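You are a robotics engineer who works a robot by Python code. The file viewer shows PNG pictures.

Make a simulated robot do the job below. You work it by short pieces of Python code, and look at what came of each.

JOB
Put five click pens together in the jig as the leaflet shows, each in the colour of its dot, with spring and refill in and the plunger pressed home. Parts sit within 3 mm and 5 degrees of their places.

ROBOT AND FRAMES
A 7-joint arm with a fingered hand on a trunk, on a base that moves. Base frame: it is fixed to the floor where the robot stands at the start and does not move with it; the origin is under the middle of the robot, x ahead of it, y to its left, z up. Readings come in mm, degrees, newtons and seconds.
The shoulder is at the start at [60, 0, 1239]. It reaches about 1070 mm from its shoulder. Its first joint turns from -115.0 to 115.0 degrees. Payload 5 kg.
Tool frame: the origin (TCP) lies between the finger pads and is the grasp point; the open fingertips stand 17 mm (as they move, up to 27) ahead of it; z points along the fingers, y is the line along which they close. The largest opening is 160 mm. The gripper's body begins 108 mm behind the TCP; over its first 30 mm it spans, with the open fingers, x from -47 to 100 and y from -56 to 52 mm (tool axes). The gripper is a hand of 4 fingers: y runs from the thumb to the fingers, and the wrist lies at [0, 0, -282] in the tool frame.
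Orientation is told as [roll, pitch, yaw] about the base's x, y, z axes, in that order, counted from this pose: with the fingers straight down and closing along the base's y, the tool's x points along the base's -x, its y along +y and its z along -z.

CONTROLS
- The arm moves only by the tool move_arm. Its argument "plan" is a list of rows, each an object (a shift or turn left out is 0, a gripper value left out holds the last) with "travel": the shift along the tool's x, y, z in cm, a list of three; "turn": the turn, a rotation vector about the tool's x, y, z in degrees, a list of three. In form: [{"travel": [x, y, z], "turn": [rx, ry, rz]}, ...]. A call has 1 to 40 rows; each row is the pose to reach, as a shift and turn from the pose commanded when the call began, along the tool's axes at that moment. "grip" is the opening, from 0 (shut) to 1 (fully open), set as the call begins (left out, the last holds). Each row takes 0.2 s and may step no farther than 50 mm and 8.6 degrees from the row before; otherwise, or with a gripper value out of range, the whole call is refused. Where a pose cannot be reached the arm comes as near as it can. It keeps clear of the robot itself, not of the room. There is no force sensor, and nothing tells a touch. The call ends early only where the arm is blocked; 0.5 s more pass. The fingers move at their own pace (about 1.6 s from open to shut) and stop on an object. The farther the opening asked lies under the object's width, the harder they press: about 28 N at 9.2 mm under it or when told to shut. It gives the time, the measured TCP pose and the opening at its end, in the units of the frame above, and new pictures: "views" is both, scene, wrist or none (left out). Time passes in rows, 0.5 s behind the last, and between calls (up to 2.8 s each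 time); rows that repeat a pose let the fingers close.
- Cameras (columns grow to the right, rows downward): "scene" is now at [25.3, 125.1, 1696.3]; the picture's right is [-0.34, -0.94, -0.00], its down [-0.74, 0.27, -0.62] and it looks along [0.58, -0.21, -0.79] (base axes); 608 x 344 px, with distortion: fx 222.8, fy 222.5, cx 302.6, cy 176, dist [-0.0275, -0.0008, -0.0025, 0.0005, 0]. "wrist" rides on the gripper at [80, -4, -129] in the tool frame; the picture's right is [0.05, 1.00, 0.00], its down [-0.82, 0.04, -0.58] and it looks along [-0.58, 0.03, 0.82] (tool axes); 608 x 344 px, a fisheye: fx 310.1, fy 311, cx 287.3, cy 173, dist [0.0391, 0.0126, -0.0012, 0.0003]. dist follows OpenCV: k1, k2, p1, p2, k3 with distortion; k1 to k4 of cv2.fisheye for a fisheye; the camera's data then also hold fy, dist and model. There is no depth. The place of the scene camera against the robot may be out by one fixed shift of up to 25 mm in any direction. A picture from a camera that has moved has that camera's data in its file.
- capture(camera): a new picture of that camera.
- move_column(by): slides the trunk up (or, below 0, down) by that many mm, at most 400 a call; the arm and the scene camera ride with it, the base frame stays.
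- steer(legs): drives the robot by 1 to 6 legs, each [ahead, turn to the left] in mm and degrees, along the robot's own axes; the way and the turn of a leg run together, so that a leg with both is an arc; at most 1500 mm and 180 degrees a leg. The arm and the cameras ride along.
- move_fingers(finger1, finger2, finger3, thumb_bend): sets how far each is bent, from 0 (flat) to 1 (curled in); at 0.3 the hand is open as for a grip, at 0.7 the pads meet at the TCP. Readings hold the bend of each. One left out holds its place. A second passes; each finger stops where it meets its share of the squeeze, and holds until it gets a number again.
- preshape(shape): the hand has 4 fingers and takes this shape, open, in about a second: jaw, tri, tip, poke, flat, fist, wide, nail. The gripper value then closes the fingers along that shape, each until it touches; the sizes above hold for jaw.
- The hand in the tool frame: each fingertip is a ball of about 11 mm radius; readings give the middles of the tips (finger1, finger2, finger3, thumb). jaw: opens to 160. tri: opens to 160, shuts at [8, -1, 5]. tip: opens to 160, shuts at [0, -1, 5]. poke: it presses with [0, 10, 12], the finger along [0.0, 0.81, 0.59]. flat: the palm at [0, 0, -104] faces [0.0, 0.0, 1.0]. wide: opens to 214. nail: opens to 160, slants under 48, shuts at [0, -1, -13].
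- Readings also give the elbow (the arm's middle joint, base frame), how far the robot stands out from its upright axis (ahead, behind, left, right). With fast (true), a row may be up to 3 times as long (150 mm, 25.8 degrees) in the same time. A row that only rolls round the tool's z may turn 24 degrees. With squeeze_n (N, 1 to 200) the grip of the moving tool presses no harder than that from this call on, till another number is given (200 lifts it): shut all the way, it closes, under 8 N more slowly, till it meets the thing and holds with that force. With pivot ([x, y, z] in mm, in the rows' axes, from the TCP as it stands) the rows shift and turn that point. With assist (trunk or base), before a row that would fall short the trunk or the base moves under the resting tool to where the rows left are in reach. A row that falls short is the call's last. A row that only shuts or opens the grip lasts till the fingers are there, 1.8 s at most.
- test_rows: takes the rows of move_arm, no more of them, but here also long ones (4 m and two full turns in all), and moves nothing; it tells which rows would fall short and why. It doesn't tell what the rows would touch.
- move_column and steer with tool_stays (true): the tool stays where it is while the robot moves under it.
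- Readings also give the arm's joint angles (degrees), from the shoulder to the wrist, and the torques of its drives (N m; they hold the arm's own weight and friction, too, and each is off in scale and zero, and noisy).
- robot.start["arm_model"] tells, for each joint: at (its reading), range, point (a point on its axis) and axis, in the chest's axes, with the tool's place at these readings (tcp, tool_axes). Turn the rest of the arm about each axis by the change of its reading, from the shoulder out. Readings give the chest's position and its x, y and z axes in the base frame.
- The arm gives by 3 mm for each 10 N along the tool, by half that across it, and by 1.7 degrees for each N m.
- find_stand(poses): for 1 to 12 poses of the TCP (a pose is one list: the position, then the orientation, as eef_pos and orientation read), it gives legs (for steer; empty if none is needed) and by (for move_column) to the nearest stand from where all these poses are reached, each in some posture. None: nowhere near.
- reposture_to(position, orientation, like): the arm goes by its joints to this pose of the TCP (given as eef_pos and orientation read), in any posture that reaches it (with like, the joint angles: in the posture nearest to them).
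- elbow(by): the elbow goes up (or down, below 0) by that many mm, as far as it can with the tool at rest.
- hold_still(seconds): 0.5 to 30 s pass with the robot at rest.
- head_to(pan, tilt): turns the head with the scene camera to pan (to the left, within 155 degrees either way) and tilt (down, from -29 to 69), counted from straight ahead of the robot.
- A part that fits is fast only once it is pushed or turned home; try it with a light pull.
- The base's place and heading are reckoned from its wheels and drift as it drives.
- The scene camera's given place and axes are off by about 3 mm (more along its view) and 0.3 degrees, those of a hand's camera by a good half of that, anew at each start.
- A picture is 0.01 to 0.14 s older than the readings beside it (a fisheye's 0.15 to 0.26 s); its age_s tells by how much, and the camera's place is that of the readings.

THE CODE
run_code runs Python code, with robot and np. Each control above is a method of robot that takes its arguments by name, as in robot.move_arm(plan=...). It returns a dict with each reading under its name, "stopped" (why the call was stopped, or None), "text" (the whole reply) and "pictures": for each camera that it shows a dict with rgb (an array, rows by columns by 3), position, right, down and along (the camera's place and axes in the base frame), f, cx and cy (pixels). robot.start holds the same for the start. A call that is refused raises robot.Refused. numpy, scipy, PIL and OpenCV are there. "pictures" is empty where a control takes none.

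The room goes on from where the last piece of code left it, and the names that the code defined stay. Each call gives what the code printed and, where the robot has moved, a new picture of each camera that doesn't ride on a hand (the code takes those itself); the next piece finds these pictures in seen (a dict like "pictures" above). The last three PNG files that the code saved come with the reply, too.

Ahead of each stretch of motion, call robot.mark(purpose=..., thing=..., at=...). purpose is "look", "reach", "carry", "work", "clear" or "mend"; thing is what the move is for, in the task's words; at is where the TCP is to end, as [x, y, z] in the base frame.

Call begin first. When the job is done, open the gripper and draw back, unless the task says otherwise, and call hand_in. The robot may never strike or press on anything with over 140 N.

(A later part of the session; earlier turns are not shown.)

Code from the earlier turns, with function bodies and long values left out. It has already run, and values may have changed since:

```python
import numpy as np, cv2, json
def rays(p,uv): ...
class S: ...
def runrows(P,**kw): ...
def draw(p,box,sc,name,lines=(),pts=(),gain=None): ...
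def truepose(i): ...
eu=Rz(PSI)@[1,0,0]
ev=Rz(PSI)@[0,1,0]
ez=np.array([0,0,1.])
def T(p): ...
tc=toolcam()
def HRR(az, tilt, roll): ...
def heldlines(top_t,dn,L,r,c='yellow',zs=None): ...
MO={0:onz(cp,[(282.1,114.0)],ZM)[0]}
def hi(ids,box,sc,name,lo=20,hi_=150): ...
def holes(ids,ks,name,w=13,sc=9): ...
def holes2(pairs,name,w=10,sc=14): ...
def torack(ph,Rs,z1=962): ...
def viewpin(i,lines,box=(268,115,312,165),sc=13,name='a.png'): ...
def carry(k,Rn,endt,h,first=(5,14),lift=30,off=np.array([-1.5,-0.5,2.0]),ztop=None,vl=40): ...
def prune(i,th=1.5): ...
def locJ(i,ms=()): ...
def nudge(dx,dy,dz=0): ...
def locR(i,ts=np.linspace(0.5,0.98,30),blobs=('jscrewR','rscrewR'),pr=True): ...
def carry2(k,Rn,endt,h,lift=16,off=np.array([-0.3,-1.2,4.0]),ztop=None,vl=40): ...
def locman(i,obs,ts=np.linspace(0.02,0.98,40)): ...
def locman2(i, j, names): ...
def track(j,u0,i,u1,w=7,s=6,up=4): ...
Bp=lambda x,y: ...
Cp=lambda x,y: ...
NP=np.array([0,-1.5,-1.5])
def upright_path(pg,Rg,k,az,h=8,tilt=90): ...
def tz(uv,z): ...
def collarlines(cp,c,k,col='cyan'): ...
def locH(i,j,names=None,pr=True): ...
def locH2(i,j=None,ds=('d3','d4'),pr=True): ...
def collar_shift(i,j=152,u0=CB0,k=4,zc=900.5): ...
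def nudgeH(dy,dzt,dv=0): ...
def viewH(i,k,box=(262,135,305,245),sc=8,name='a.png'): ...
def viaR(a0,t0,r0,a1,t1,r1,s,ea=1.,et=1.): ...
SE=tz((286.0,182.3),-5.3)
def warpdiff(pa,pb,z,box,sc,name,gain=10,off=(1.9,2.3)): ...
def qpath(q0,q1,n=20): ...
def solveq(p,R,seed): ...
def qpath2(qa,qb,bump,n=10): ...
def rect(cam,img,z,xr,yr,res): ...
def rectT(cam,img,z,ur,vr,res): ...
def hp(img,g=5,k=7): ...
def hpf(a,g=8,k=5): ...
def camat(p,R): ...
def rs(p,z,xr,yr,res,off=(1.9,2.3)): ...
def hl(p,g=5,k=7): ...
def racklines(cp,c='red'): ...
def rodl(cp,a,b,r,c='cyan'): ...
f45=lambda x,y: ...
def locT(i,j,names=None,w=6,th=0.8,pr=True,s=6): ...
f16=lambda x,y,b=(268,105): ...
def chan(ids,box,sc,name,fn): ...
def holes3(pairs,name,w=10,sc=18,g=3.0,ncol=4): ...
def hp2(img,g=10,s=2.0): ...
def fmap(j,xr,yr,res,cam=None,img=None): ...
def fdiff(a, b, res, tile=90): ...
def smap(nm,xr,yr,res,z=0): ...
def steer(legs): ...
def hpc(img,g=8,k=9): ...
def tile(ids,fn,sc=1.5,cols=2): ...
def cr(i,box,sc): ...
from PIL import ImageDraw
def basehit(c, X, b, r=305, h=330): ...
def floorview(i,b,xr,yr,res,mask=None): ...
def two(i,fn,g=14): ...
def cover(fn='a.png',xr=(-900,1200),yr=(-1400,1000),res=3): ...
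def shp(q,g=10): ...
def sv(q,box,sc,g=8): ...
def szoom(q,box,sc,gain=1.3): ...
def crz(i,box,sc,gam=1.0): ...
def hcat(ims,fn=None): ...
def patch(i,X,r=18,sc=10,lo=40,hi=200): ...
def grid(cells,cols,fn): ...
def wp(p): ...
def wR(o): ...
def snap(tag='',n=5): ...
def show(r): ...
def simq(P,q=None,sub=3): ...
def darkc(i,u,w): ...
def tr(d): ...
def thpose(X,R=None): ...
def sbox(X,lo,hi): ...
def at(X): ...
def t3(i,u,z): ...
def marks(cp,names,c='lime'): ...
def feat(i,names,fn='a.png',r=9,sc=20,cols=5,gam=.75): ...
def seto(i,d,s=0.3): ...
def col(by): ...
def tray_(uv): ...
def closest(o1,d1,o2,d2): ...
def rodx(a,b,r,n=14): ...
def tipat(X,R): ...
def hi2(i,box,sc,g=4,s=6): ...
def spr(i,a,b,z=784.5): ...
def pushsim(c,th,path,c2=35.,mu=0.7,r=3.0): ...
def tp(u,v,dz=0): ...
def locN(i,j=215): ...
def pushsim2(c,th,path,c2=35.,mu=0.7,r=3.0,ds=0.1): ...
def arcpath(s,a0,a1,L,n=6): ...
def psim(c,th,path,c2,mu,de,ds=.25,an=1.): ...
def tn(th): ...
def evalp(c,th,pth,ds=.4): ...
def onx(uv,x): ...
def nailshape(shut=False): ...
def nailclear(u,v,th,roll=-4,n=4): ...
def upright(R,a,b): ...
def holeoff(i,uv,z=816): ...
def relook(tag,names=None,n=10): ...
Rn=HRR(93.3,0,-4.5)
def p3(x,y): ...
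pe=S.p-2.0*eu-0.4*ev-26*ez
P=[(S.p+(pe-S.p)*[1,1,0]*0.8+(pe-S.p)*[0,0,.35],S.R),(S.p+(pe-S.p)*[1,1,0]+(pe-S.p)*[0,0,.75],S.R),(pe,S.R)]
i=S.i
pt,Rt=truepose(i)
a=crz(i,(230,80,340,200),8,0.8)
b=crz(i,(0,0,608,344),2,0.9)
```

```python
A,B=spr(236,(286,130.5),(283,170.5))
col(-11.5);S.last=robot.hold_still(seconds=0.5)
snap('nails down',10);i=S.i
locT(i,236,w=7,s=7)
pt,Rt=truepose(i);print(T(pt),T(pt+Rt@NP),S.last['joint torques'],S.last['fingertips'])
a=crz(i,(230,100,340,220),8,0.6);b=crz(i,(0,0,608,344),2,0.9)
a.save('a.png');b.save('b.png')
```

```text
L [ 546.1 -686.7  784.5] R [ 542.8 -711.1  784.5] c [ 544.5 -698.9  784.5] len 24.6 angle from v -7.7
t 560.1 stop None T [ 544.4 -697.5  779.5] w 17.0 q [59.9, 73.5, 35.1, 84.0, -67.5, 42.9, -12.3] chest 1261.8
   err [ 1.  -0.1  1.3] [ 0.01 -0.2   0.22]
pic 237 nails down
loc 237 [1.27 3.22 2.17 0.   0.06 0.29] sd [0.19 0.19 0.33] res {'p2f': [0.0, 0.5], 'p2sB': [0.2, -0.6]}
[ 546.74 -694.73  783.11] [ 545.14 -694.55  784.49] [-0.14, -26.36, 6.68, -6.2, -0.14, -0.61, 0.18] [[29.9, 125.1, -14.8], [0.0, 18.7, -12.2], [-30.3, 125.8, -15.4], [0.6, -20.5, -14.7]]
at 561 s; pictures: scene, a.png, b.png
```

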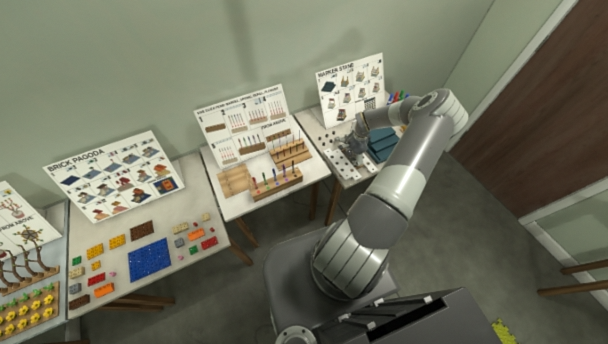

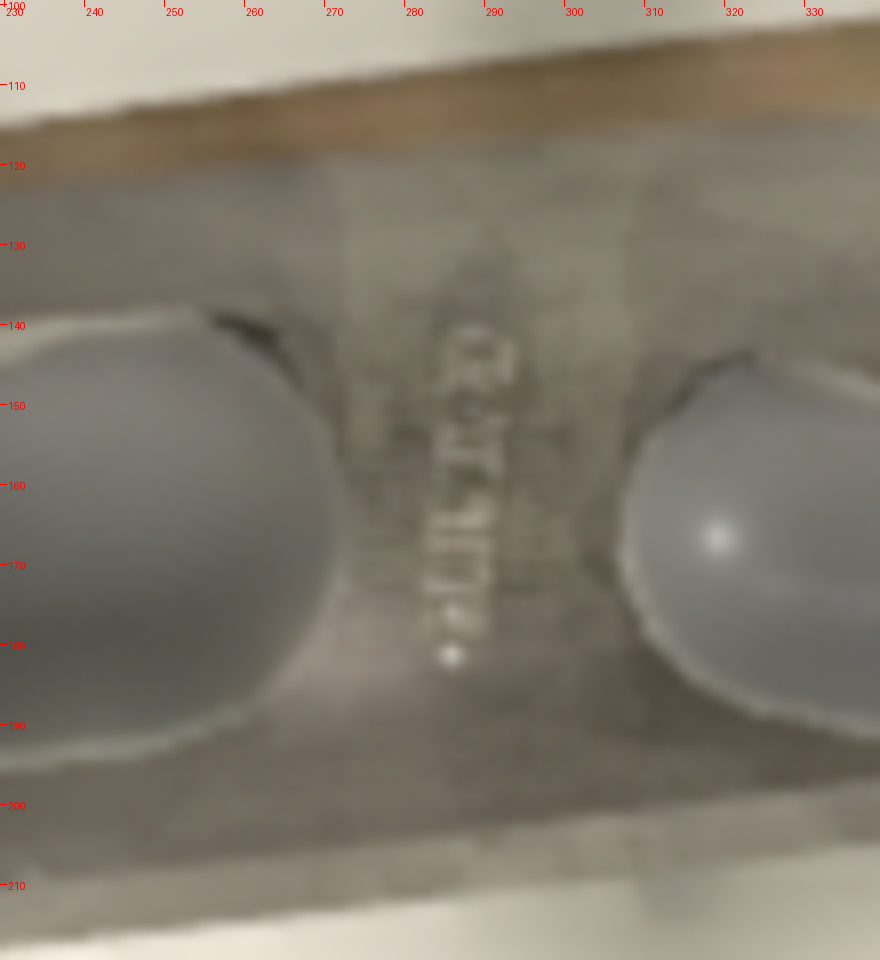

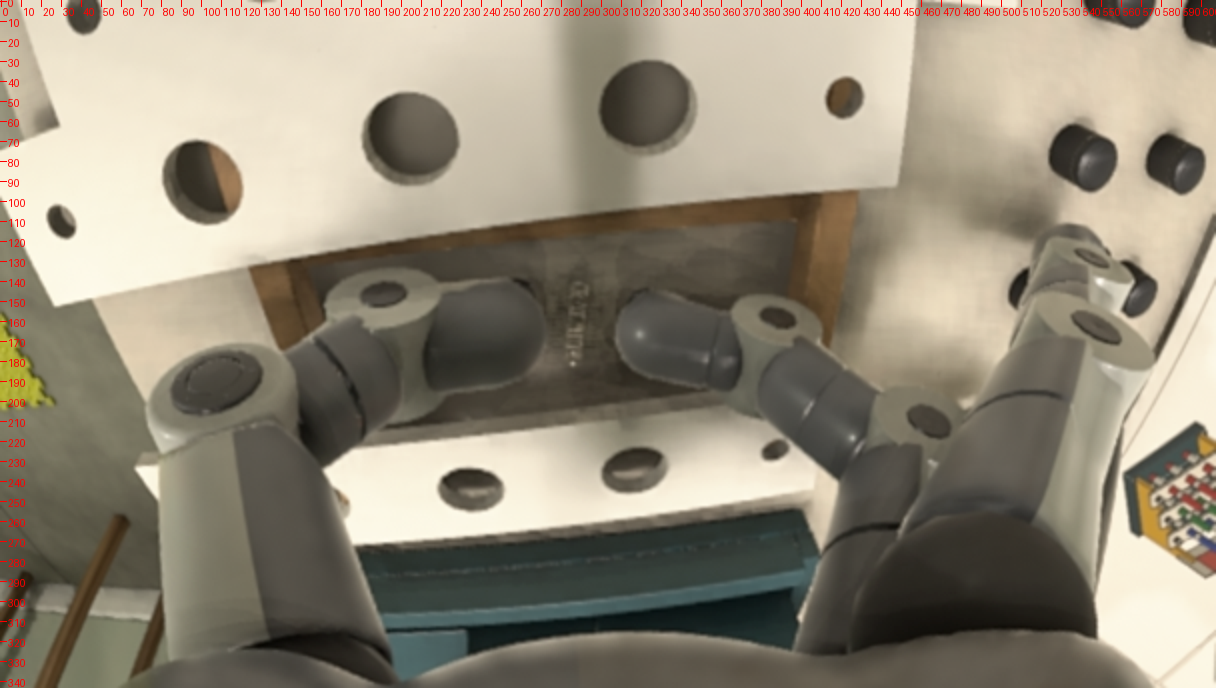

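```python
print([(k,S.pics[k]['tag']) for k in range(145,204)])
print(spr(237,(289,140),(286,183)))
```

```text
[(145, 'standing shut'), (146, 'standing shut avg'), (147, 'nail over spring'), (148, 'nails at spring'), (149, 'nails shut'), (150, 'nails lifted'), (151, 'level over purple'), (152, 'before black'), (153, 'probe black'), (154, 'over black'), (155, 'over black 2'), (156, 'over black 3'), (157, 'in black'), (158, 'in black 2'), (159, 'black released'), (160, 'over fallen'), (161, 'nails at fallen'), (162, 'nails down'), (163, 'nails shut 2'), (164, 'nails lifted 2'), (165, 'level over purple 2'), (166, 'search'), (167, 'search from above'), (168, 'search back'), (169, 'hover sp4'), (170, 'hover sp4 b'), (171, 'at sp4'), (172, 'at sp4 b'), (173, 'at sp4 c'), (174, 'at sp4 d'), (175, 'sp4 shut'), (176, 'lifted'), (177, 'spring over green b'), (178, 'spring over green b avg'), (179, 'spring over green c'), (180, 'spring over green d'), (181, 'spring over green e'), (182, 'spring over green f'), (183, 'spring in green g'), (184, 'spring in green h'), (185, 'green spring released b'), (186, 'search floor'), (187, 'search floor avg'), (188, 'search floor backed'), (189, 'under table'), (190, 'under table 2'), (191, 'under table 2 avg'), (192, 'toward base'), (193, 'over jig again'), (194, 'search left'), (195, 'floor L high'), (196, 'floor L'), (197, 'floor M'), (198, 'floor legs'), (199, 'floor legs R'), (200, 'floor right'), (201, 'floor mat'), (202, 'under base 1'), (203, 'under base 2')]
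L [ 546.3 -686.9  784.5] R [ 543.3 -712.6  784.5] c [ 544.8 -699.8  784.5] len 25.8 angle from v -6.8
(array([ 546.34, -686.95,  784.5 ]), array([ 543.28, -712.61,  784.5 ]))
at 561 s; pictures: none, as the robot has not moved
```

```python
cells=[crz(k,(245,120,335,200),6,0.6) for k in (148,149,150,162,163,164,236,237)]
for c,k in zip(cells,(148,149,150,162,163,164,236,237)): ImageDraw.Draw(c).text((250,40),str(k),fill='yellow')
grid(cells,3,'a.png')
for k in (148,149,150,161,162,163,164,236,237): print(k,T(truepose(k)[0]).round(1),T(S.pics[k]['cmd'][0]).round(1),S.pics[k]['tips'])
```

```text
148 [ 597.7 -456.   781. ] [ 594.8 -457.9  778.4] [[30.1, 123.9, -15.1], [-0.1, 19.2, -10.7], [-30.0, 123.2, -14.6], [0.2, -20.8, -14.2]]
149 [ 597.2 -455.2  778.8] [ 594.8 -457.9  776.4] [[30.2, 112.0, -4.8], [1.1, 5.3, -12.8], [-30.4, 110.4, -4.5], [0.1, -12.4, -15.4]]
150 [ 597.7 -456.9  807.3] [ 594.8 -457.9  806.4] [[29.8, 100.0, 2.1], [0.5, 5.3, -12.0], [-30.4, 100.0, 1.4], [0.1, -12.4, -15.4]]
161 [ 667.6 -217.9  781.9] [ 666.9 -219.7  778.3] [[30.2, 123.7, -15.0], [0.0, 17.7, -12.3], [-29.7, 125.1, -14.5], [0.5, -19.7, -13.4]]
162 [ 668.3 -216.5  781.7] [ 666.4 -218.3  773.9] [[30.2, 123.7, -15.0], [0.0, 17.7, -12.3], [-29.7, 125.1, -14.5], [-0.4, -20.1, -15.2]]
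163 [ 668.9 -216.8  782.5] [ 666.4 -218.3  773.9] [[30.0, 111.6, -4.1], [-0.5, 8.4, -11.0], [-30.4, 111.9, -3.8], [0.4, -12.3, -13.9]]
164 [ 669.2 -215.5  825.6] [ 666.4 -218.3  818.9] [[30.0, 109.8, -3.7], [-0.5, 8.4, -11.0], [-30.4, 110.3, -3.8], [0.4, -12.3, -13.9]]
236 [ 547.2 -694.7  792.8] [ 543.4 -697.2  789.7] [[29.9, 125.1, -14.8], [0.0, 18.7, -12.2], [-30.3, 125.8, -15.4], [0.6, -20.5, -14.7]]
237 [ 546.7 -694.7  783.1] [ 543.4 -697.2  778.2] [[29.9, 125.1, -14.8], [0.0, 18.7, -12.2], [-30.3, 125.8, -15.4], [0.6, -20.5, -14.7]]
at 561 s; pictures: a.png
```

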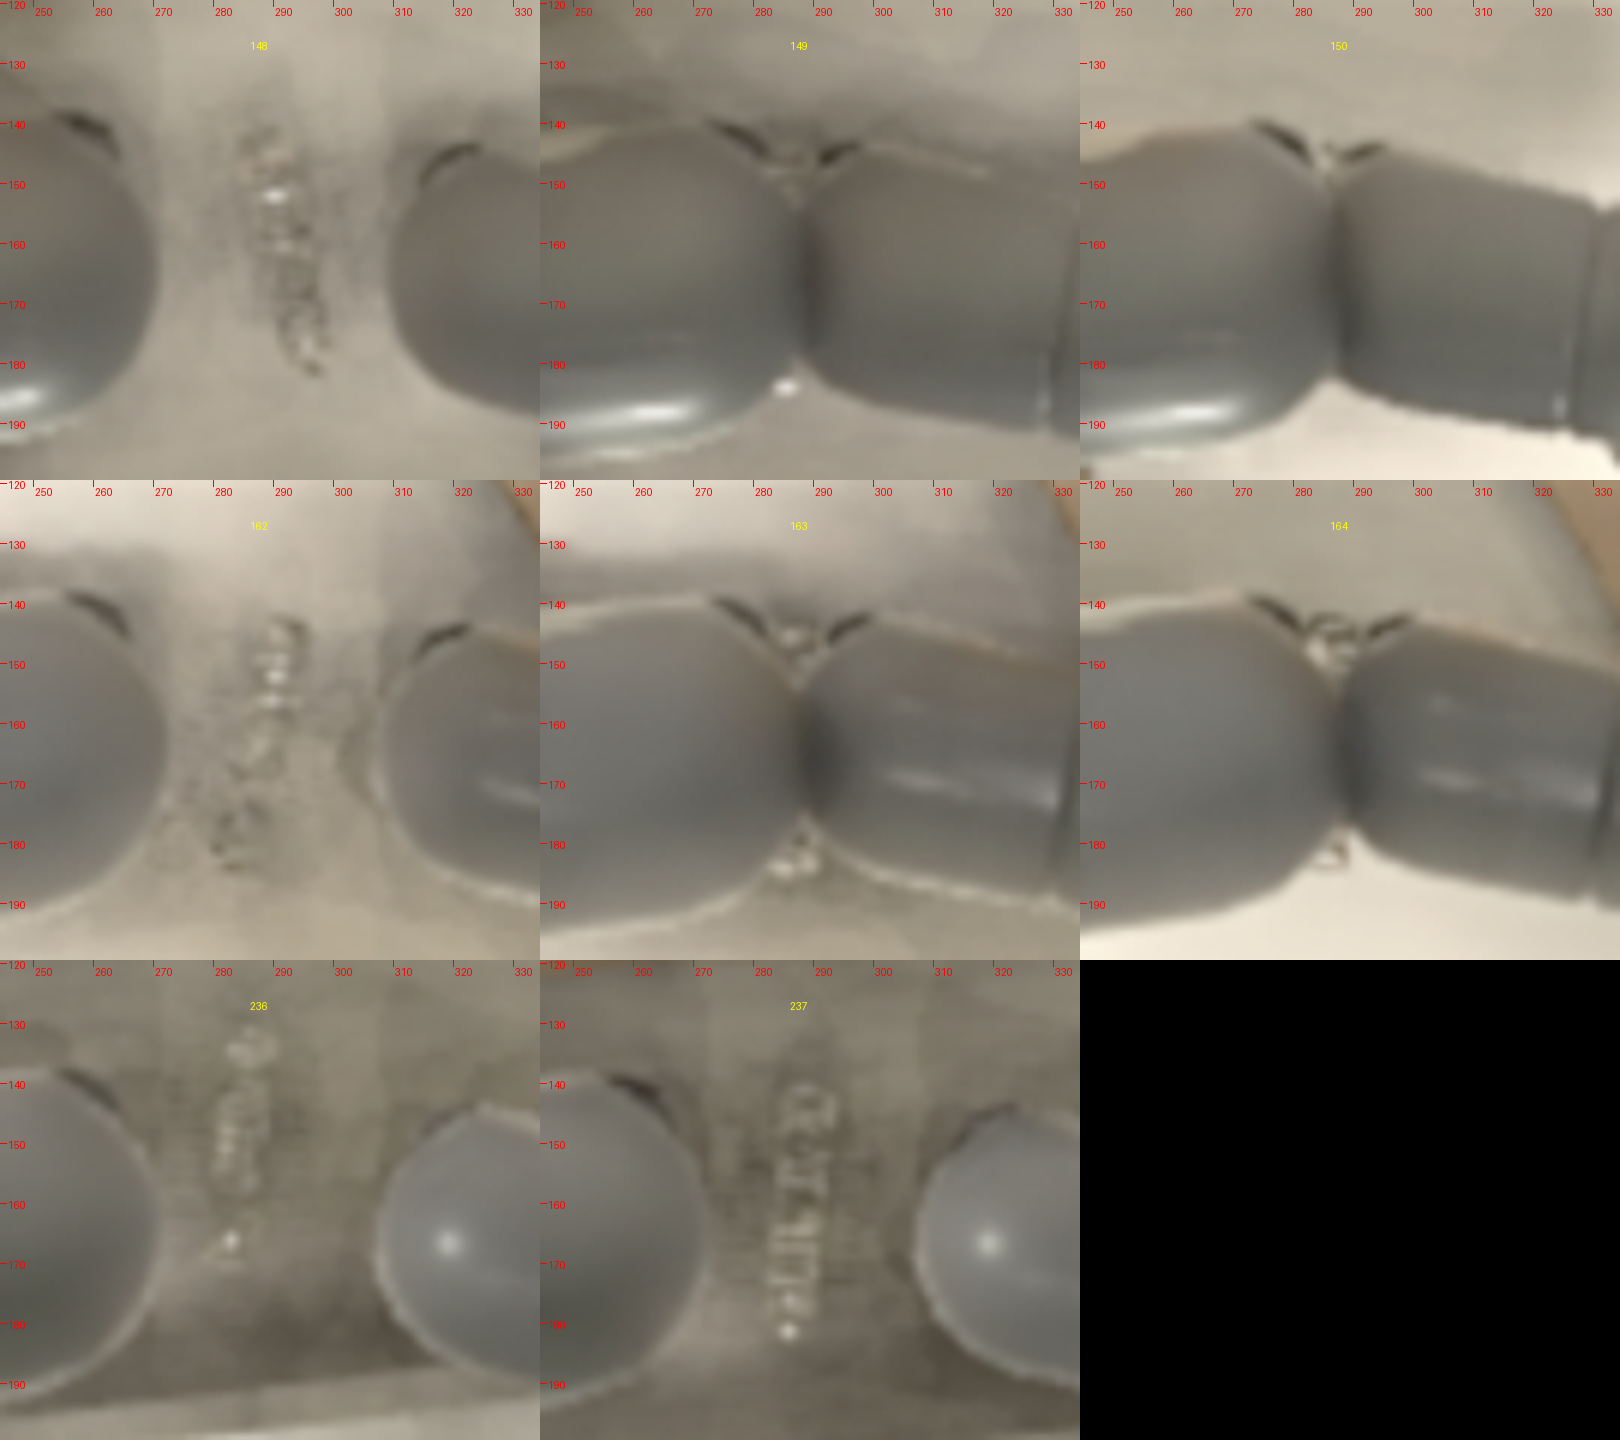

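```python
p=S.p-2*ez
runrows([(p,S.R)]*4,grip=0.0,squeeze_n=5)
S.last=robot.hold_still(seconds=1.0)
snap('nails shut 3',10);i=S.i
print(S.last['fingertips'],S.last['gripper_width'],S.last['joint torques'])
a=crz(i,(245,120,335,200),8,0.6);b=crz(149,(245,120,335,200),8,0.6)
hcat([a,b],'a.png')
```

```text
t 561.9 stop None T [ 544.7 -698.   778.4] w 0.0 q [59.9, 73.6, 35.0, 83.8, -67.5, 42.9, -12.3] chest 1261.8
   err [ 1.4 -0.5  2.2] [-0.09 -0.11  0.12]
pic 238 nails shut 3
[[30.5, 106.8, -1.7], [-0.2, 7.2, -12.1], [-30.7, 106.5, -1.2], [-0.8, -12.8, -14.5]] 0.0 [0.85, -24.94, 7.06, -4.81, -0.01, -0.14, 0.16]
at 563 s; pictures: scene, a.png
```

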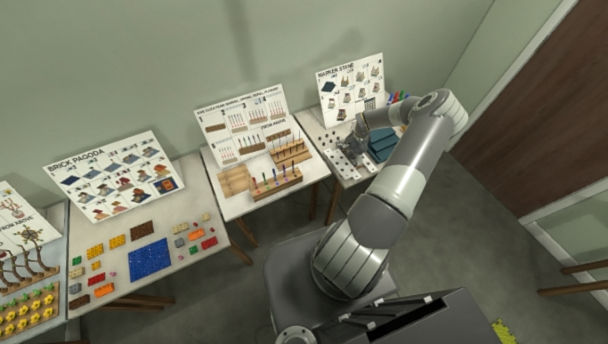

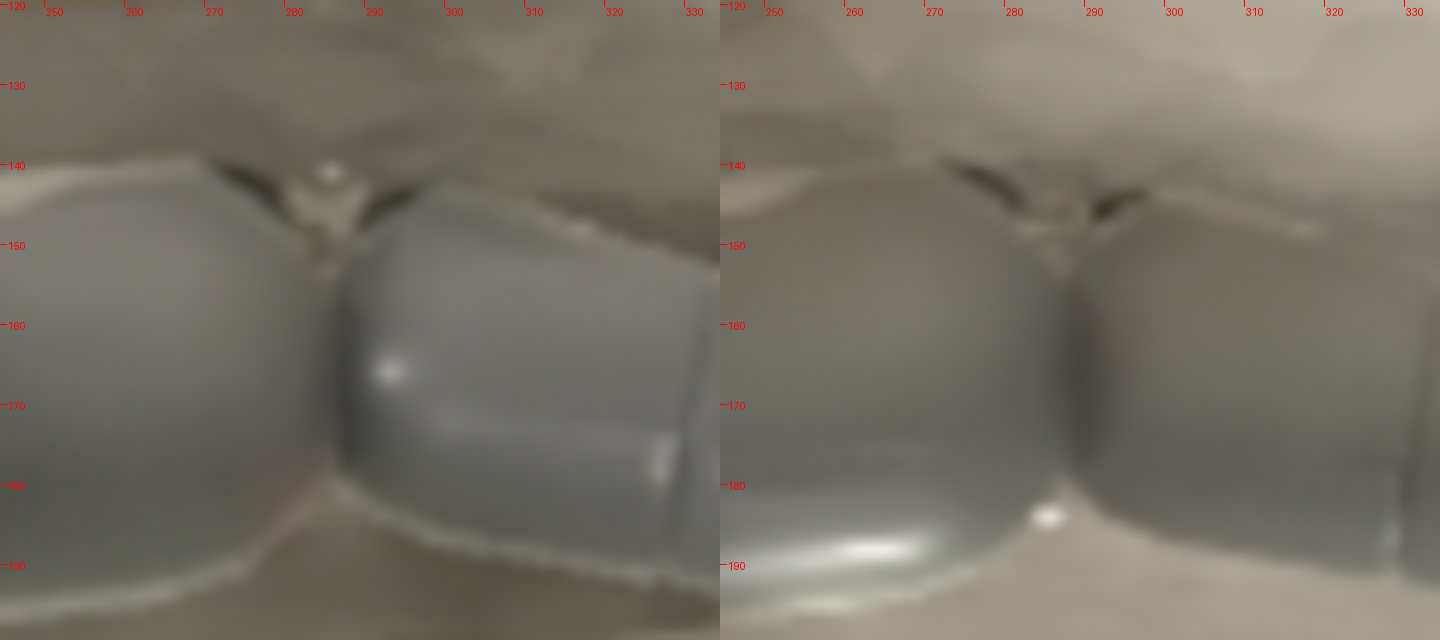

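```python
snap('nails shut 3b',10)
def fj(i,j=149):
    o=[]
    for u0,w in (((218,150),12),((368,158),12),((262,167),10),((330,170),10)):
        u,sc=track(j,np.array(u0,float),i,np.array(u0,float),w=w,s=6);o.append((tuple((u-np.array(u0)).round(1)),round(sc,2)))
    return o
for k in (149,150,151,163,164,238,239): print(k,fj(k))
cells=[crz(k,(170,115,410,215),4,0.6) for k in (149,150,163,164,238,239)]
for c,k in zip(cells,(149,150,163,164,238,239)): ImageDraw.Draw(c).text((450,30),str(k),fill='yellow')
grid(cells,2,'a.png')
```

```text
pic 239 nails shut 3b
149 [((np.float64(0.0), np.float64(0.0)), np.float32(1.0)), ((np.float64(0.0), np.float64(0.0)), np.float32(1.0)), ((np.float64(0.0), np.float64(0.0)), np.float32(1.0)), ((np.float64(0.0), np.float64(0.0)), np.float32(1.0))]
150 [((np.float64(0.0), np.float64(0.2)), np.float32(0.93)), ((np.float64(-3.5), np.float64(0.0)), np.float32(0.92)), ((np.float64(0.2), np.float64(-0.2)), np.float32(0.99)), ((np.float64(-3.2), np.float64(-0.8)), np.float32(0.96))]
151 [((np.float64(0.2), np.float64(0.2)), np.float32(0.91)), ((np.float64(-4.2), np.float64(0.0)), np.float32(0.84)), ((np.float64(-0.5), np.float64(-2.2)), np.float32(0.87)), ((np.float64(-5.0), np.float64(6.0)), np.float32(0.92))]
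163 [((np.float64(0.2), np.float64(0.0)), np.float32(0.91)), ((np.float64(1.2), np.float64(-0.8)), np.float32(0.81)), ((np.float64(-6.0), np.float64(-6.0)), np.float32(0.83)), ((np.float64(0.0), np.float64(4.2)), np.float32(0.25))]
164 [((np.float64(-0.2), np.float64(0.0)), np.float32(0.79)), ((np.float64(0.5), np.float64(-0.5)), np.float32(0.72)), ((np.float64(-3.5), np.float64(1.5)), np.float32(0.87)), ((np.float64(-0.2), np.float64(2.8)), np.float32(0.36))]
238 [((np.float64(-2.8), np.float64(0.0)), np.float32(0.95)), ((np.float64(-1.2), np.float64(-0.2)), np.float32(0.71)), ((np.float64(0.2), np.float64(5.0)), np.float32(0.94)), ((np.float64(-1.0), np.float64(-6.0)), np.float32(0.83))]
239 [((np.float64(-2.8), np.float64(0.0)), np.float32(0.95)), ((np.float64(-1.2), np.float64(-0.2)), np.float32(0.71)), ((np.float64(0.0), np.float64(5.0)), np.float32(0.94)), ((np.float64(-1.0), np.float64(-6.0)), np.float32(0.83))]
at 563 s; pictures: a.png
```

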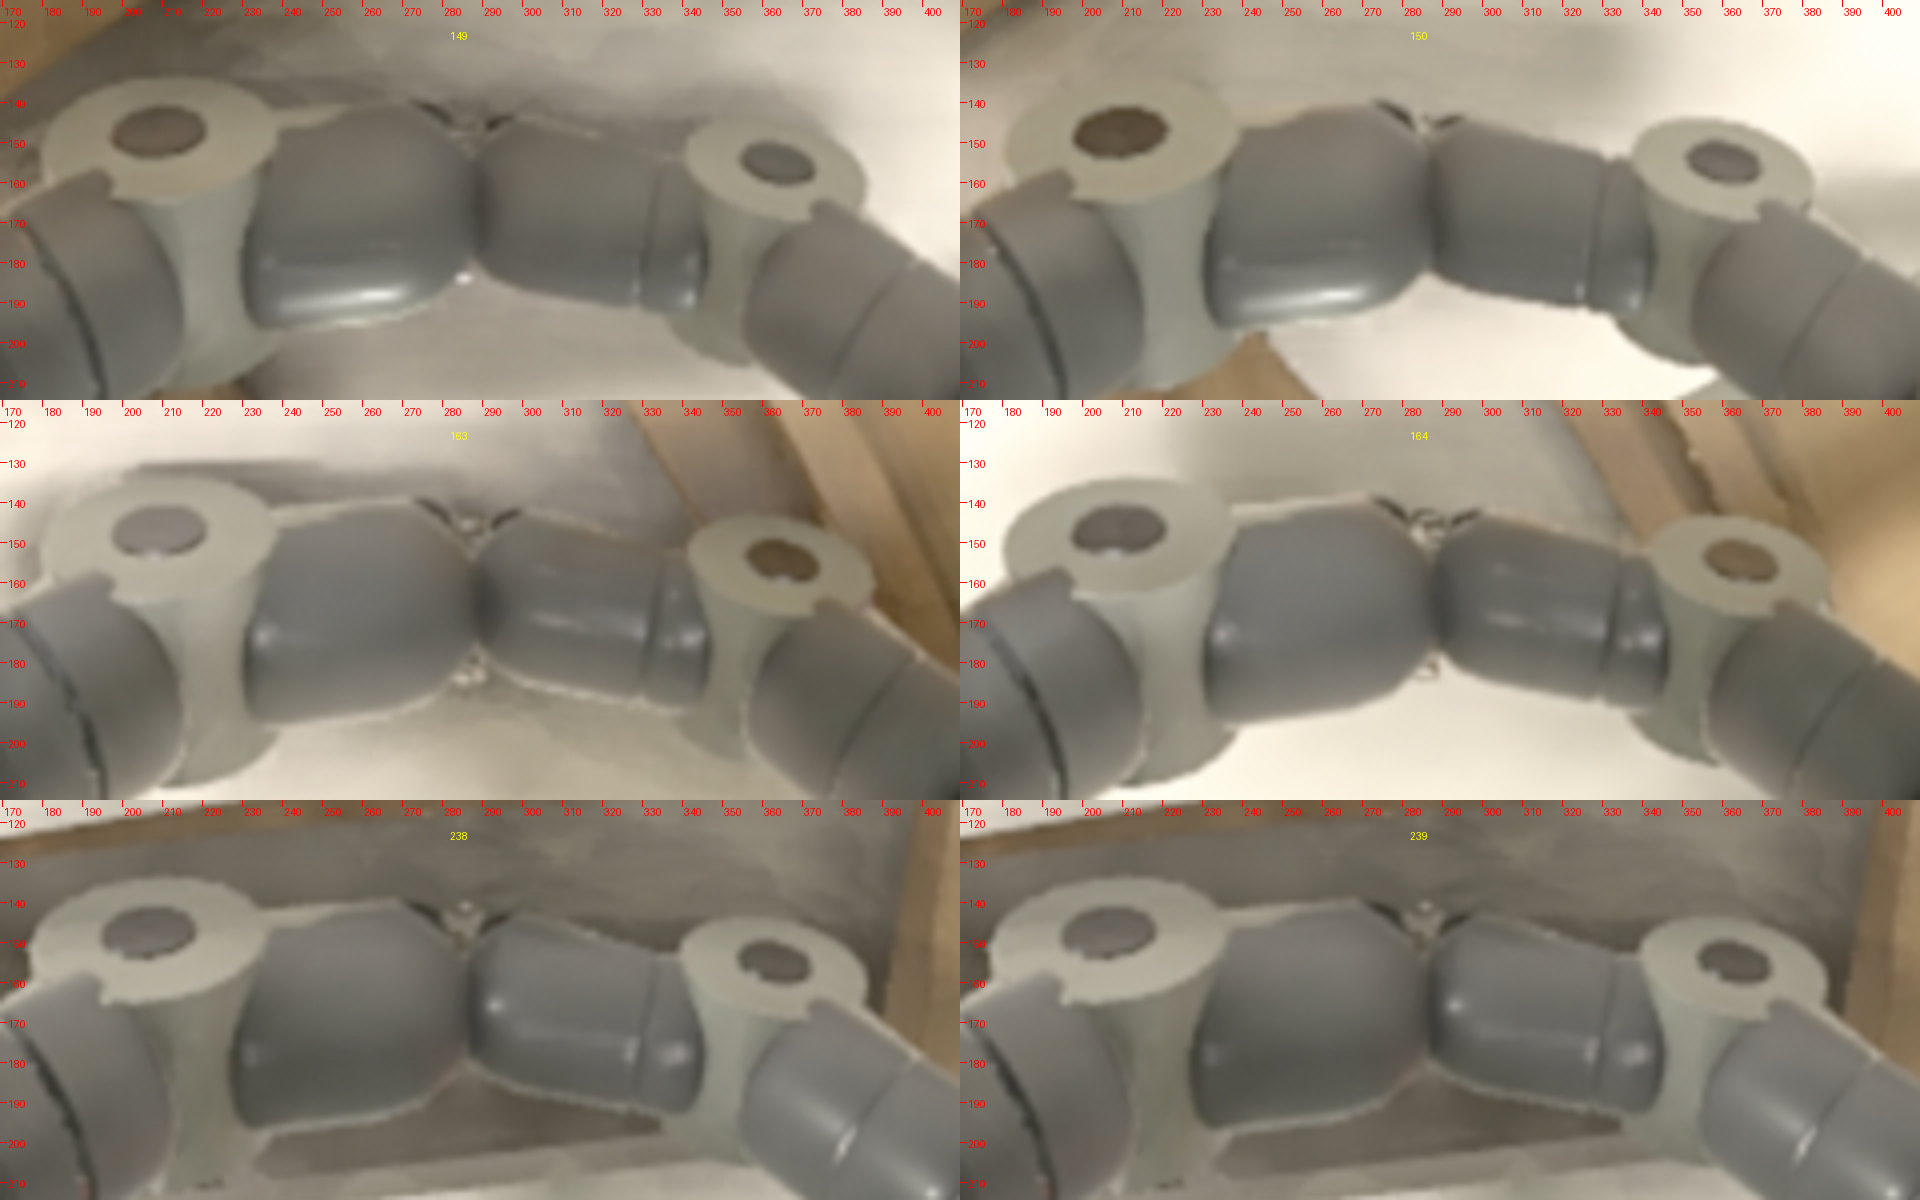

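```python
runrows([(S.p,S.R)]*3,grip=0.0,squeeze_n=9)
S.last=robot.hold_still(seconds=0.6)
snap('nails shut 3c',10);i=S.i
print(S.last['fingertips'],S.last['gripper_width'],S.last['joint torques'],fj(i)[:2])
hcat([crz(k,(245,120,335,200),7,0.6) for k in (239,i,150)],'a.png')
```

```text
t 563.8 stop None T [ 546.8 -697.9  778.1] w 0.0 q [60.0, 73.6, 35.1, 83.9, -67.6, 42.5, -12.2] chest 1261.7
   err [ 3.4 -0.   1.9] [ 0.01 -0.2   0.22]
pic 240 nails shut 3c
[[30.1, 108.9, -3.5], [-0.2, 4.8, -13.1], [-30.3, 108.8, -3.5], [-0.8, -12.8, -14.5]] 0.0 [1.09, -24.58, 5.68, -4.61, -0.05, 0.06, 0.14] [((np.float64(-2.0), np.float64(0.2)), np.float32(0.95)), ((np.float64(-4.0), np.float64(-0.2)), np.float32(0.71))]
at 564 s; pictures: scene, a.png
```

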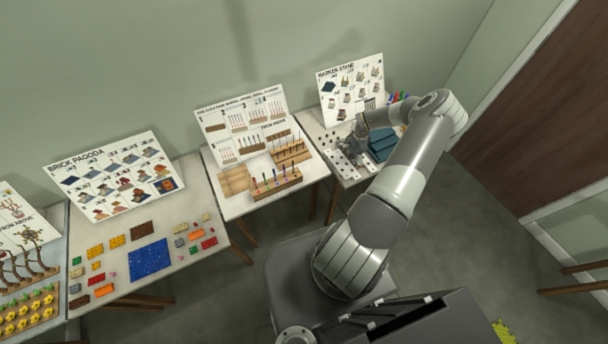

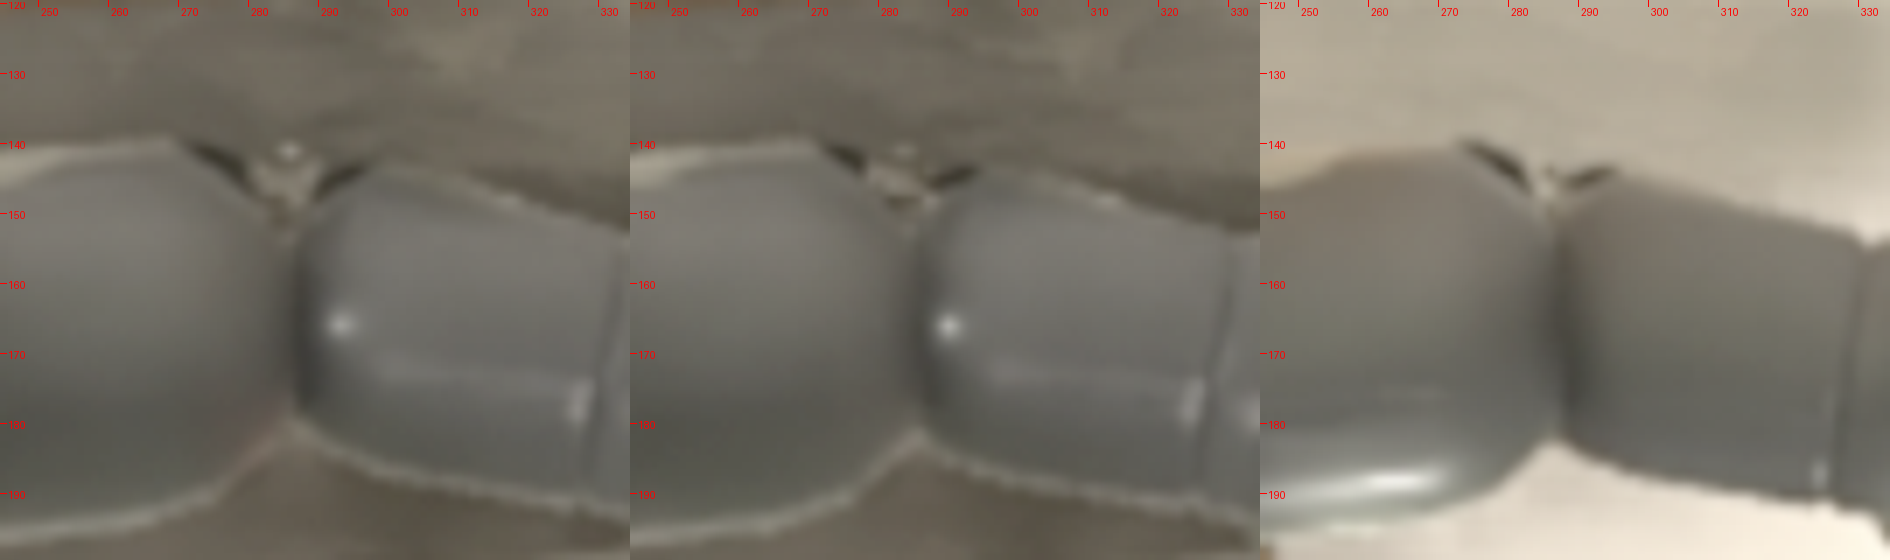

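```python
robot.mark(purpose='carry',thing='spring for the purple pen',at=[float(x) for x in MO[3]+ez*25])
p=S.p.copy()
runrows([(p+ez*h,S.R) for h in (3,8,15,23,31,38)],grip=0.0,squeeze_n=7)
S.last=robot.hold_still(seconds=0.5)
snap('nails lifted 3',10);i=S.i
print(S.last['fingertips'],S.last['gripper_width'],fj(i)[:2])
hcat([crz(k,(245,100,335,200),7,0.6) for k in (i,150)],'a.png')
```

```text
t 566.0 stop None T [ 546.  -697.7  814.1] w 0.0 q [60.8, 69.5, 36.3, 86.4, -65.8, 44.5, -13.5] chest 1261.7
   err [ 2.6 -0.  -0.1] [-0.09 -0.11  0.22]
pic 241 nails lifted 3
[[30.6, 105.6, -0.7], [0.4, 4.3, -12.4], [-30.4, 105.7, -1.8], [0.0, -12.8, -13.9]] 0.0 [((np.float64(-1.2), np.float64(0.5)), np.float32(0.85)), ((np.float64(-3.8), np.float64(0.0)), np.float32(0.74))]
at 566 s; pictures: scene, a.png
```

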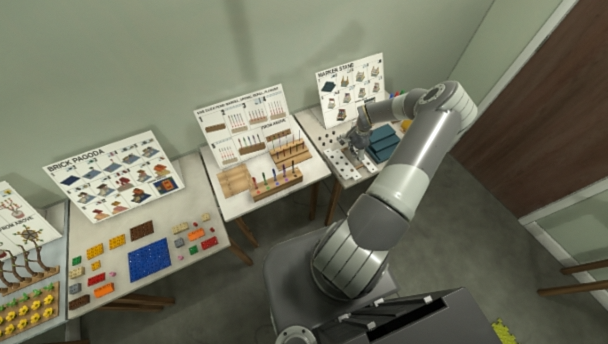

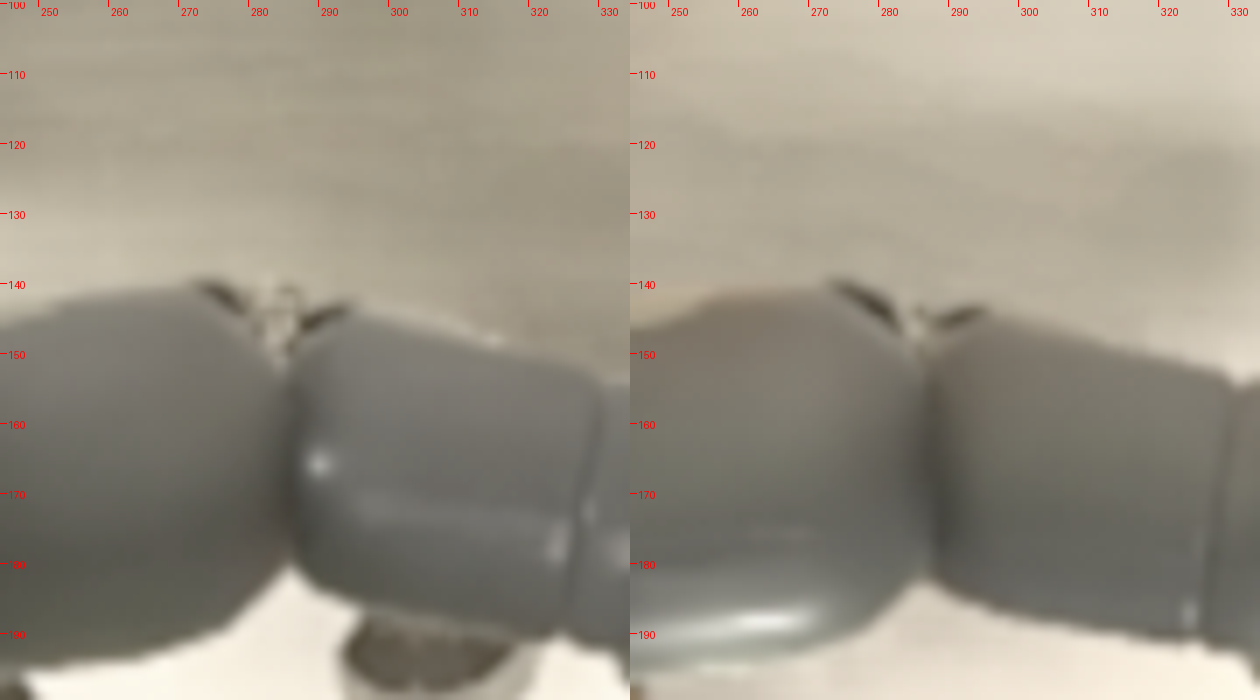

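```python
ks=(151,154,156,157,158,159)
cells=[crz(k,(245,120,335,230),6,0.6) for k in ks]
for c,k in zip(cells,ks): ImageDraw.Draw(c).text((250,30),str(k)+' '+S.pics[k]['tag'],fill='yellow')
grid(cells,3,'a.png')
crz(151,(0,0,608,344),3,0.9).save('b.png')
for k in range(151,160):
    pt,Rt=truepose(k);kk=3 if k==151 else 4
    print(k,T(pt).round(1),T(S.pics[k]['cmd'][0]).round(1),(Rt.T@(MO[kk]-pt)).round(1),np.round(S.pics[k]['q']),S.pics[k]['tips'][1],S.pics[k]['tips'][3])
print(SE,Rn, HRR(10,90,0))
print({k:T(MO[k]).round(1) for k in range(5)})
```

```text
151 [ 569.3 -331.2  956.3] [ 568.5 -331.4  954. ] [-28.5  -1.4  -3.4] [ 69.  71.  23. 117. -43. -85. 101.] [-0.2, 5.3, -13.2] [0.1, -12.4, -15.4]
152 [ 562.2 -377.8  946.6] [ 560.5 -376.9  946.3] [-18.8  -2.8   5.5] [ 71.  72.  21. 110. -48. -84. 107.] [-0.2, 5.3, -13.2] [0.1, -12.4, -15.4]
153 [ 565.7 -376.7  941.5] [ 564.9 -375.9  940.5] [-13.7  -1.7   1.9] [ 70.  73.  21. 110. -48. -84. 107.] [-0.2, 5.3, -13.2] [0.1, -12.4, -15.4]
154 [ 573.  -376.   946.4] [ 571.1 -376.5  945. ] [-18.7  -0.9  -5.3] [ 69.  72.  21. 110. -47. -84. 107.] [-0.2, 5.3, -13.2] [0.1, -12.4, -15.4]
155 [ 573.2 -377.   947.3] [ 570.9 -378.   944.7] [-19.5  -1.9  -5.5] [ 69.  72.  21. 110. -47. -84. 108.] [-0.2, 5.3, -13.2] [0.1, -12.4, -15.4]
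156 [ 572.7 -378.   946.9] [ 570.6 -379.   944.2] [-19.2  -2.9  -5. ] [ 69.  72.  21. 110. -47. -84. 108.] [-0.2, 5.3, -13.2] [0.1, -12.4, -15.4]
157 [ 572.9 -378.2  941.3] [ 570.6 -379.   938.4] [-13.6  -3.1  -5.3] [ 69.  72.  21. 109. -47. -84. 108.] [-0.2, 5.3, -13.2] [0.1, -12.4, -15.4]
158 [ 572.9 -378.4  938.4] [ 570.6 -379.   934.9] [-10.6  -3.3  -5.3] [ 69.  72.  21. 109. -47. -84. 108.] [-0.2, 5.3, -13.2] [0.1, -12.4, -15.4]
159 [ 572.9 -378.3  938.3] [ 570.6 -379.   934.9] [-10.6  -3.2  -5.2] [ 69.  72.  21. 109. -47. -84. 108.] [-0.2, 15.7, -12.3] [-0.6, -18.7, -13.4]
[-14.82  -1.46  -5.3 ] [[-0.06  1.    0.08]
 [ 1.    0.06  0.  ]
 [ 0.    0.08 -1.  ]] [[ 0.    0.17  0.98]
 [-0.   -0.98  0.17]
 [ 1.   -0.   -0.  ]]
{0: array([ 566.5, -191.2,  927.8]), 1: array([ 567.1, -237.6,  927.8]), 2: array([ 567.2, -283.1,  927.8]), 3: array([ 565.7, -329.7,  927.8]), 4: array([ 567.6, -375. ,  927.8])}
at 566 s; pictures: a.png, b.png
```

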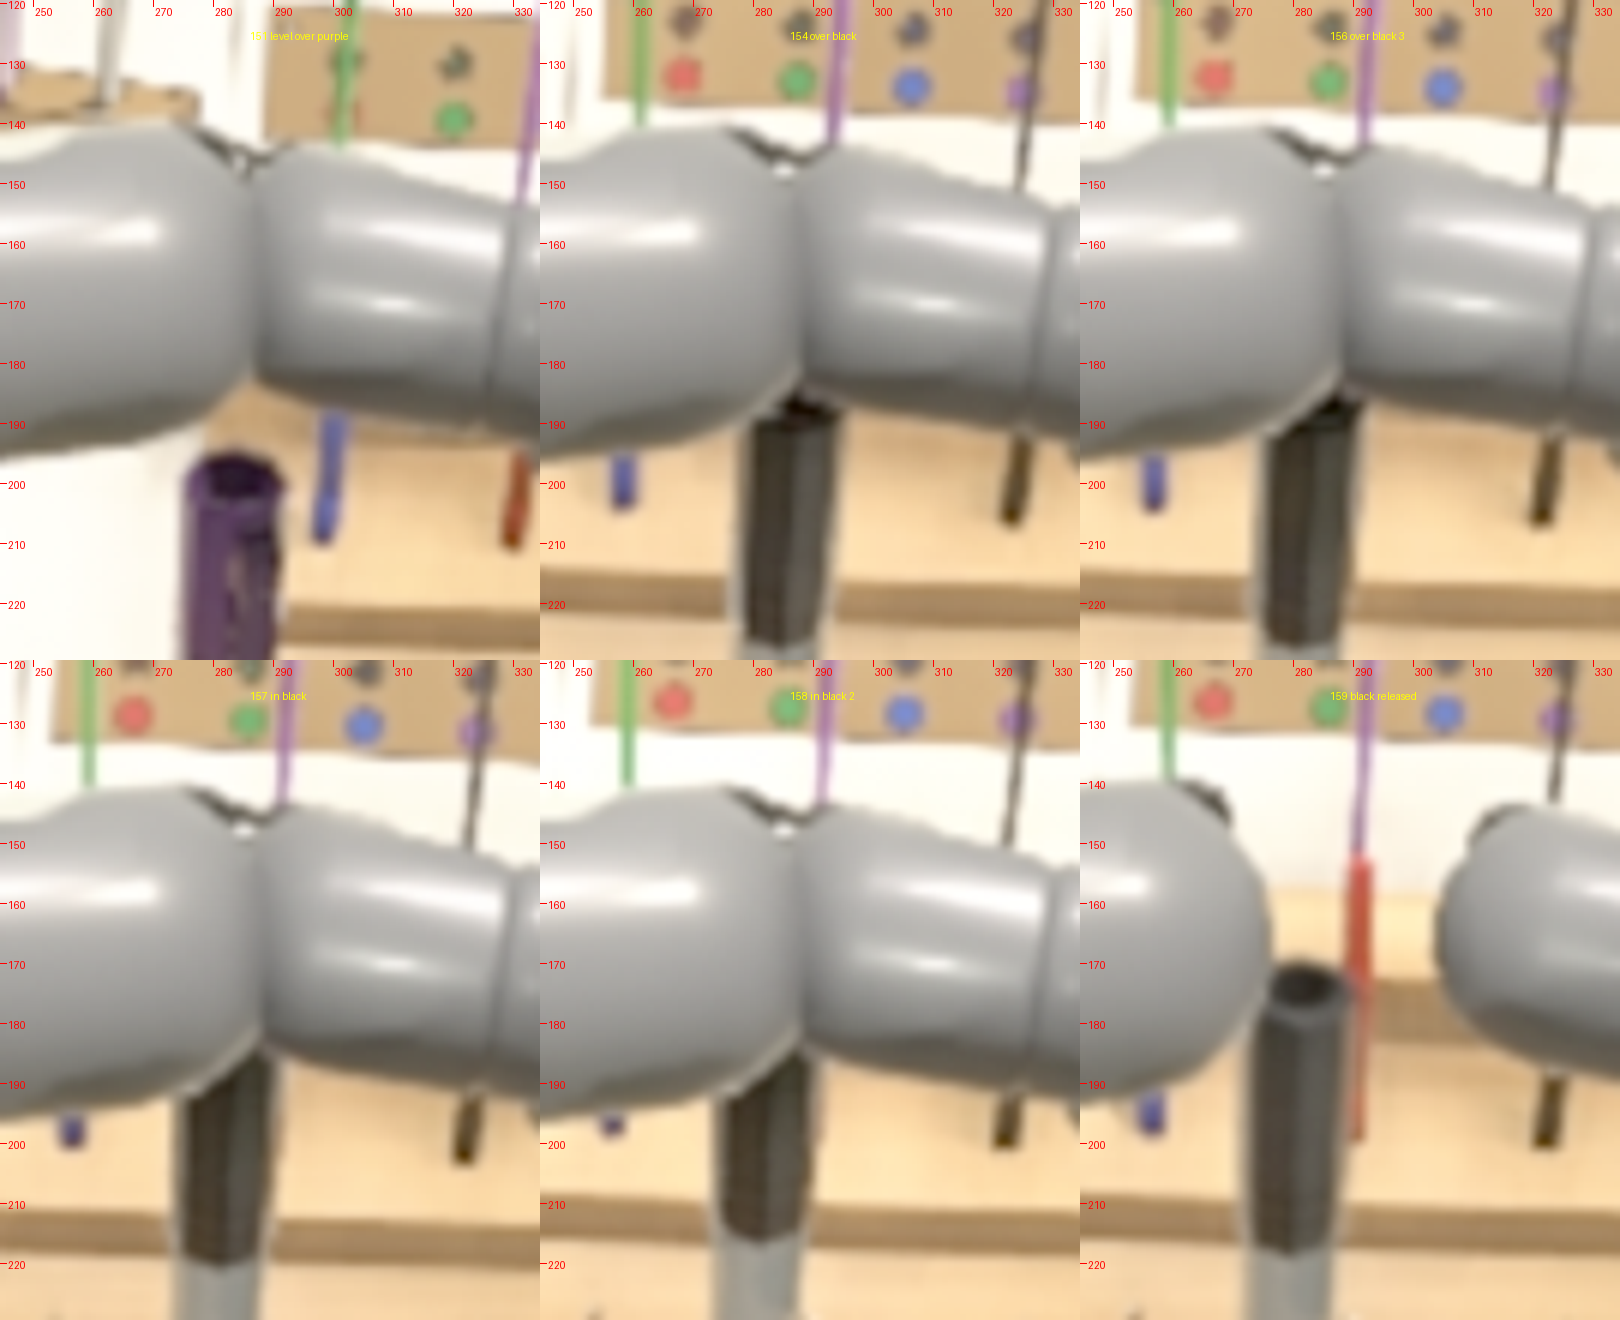

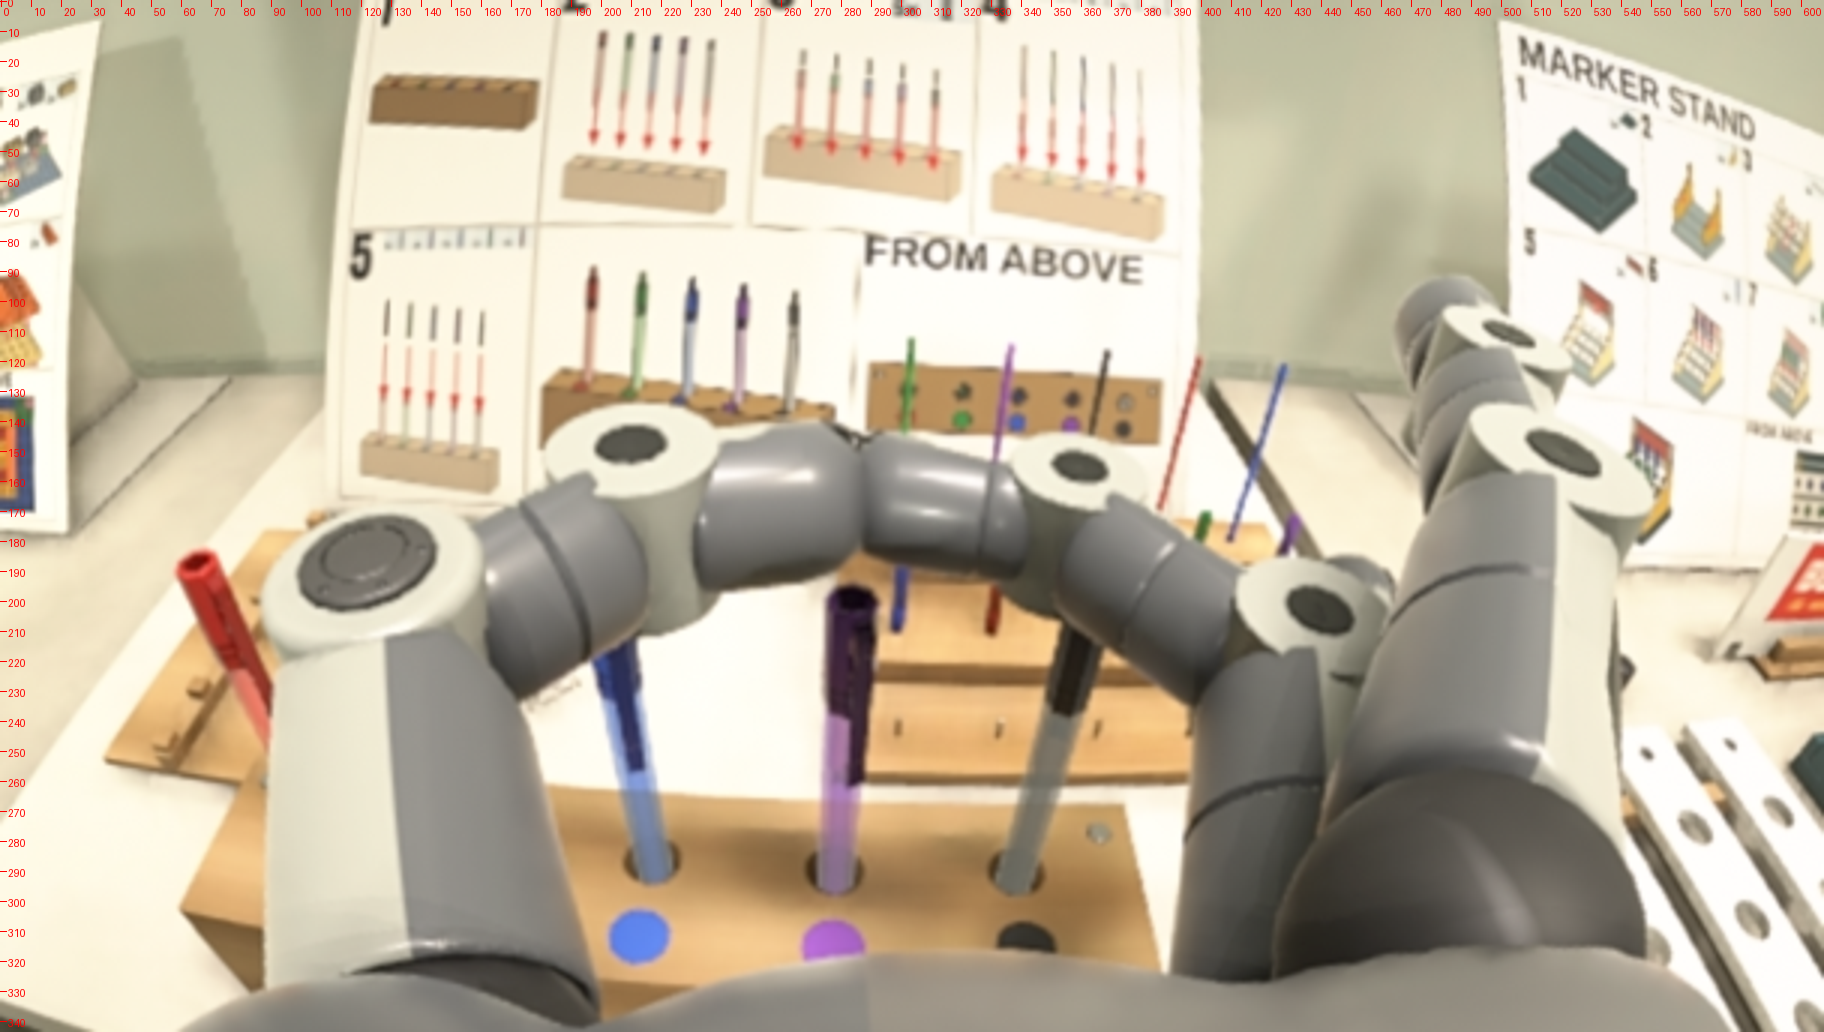

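```python
def tray_t(uv):
    d=rays(tc,np.array([uv],float))[0];return tc['position'],d
def onzt(uv,z):
    o,d=tray_t(uv);return o+d*(z-o[2])/d[2]
for uv in ((284.3,145),(285,146.5)):
    print(uv,[onzt(uv,z).round(1) for z in (-2.3,-3.35,-4.5)])
ims=[]
for k,se in ((241,np.array([-14.2,-2.3,-3.35])),(150,np.array([-15.8,-2.1,-3.35])),(164,np.array([-15.,-1.46,-2.3]))):
    L=heldlines(se+np.array([23.5,0,0]),np.array([-1.,0,0]),23.5,2.3)
    ims.append(draw(S.pics[k],(270,132,302,192),18,'a.png',lines=L,gain=0.7))
hcat(ims,'a.png')
hcat([hi2(241,(270,132,302,192),18),hi2(240,(270,132,302,192),18),hi2(237,(270,132,302,192),18)],'b.png')
```

```text
(284.3, 145) [array([ 5.3, -3.3, -2.3]), array([ 5.9, -3.3, -3.3]), array([ 6.5, -3.3, -4.5])]
(285, 146.5) [array([ 4.4, -2.9, -2.3]), array([ 5.1, -2.9, -3.3]), array([ 5.7, -3. , -4.5])]
at 566 s; pictures: a.png, b.png
```

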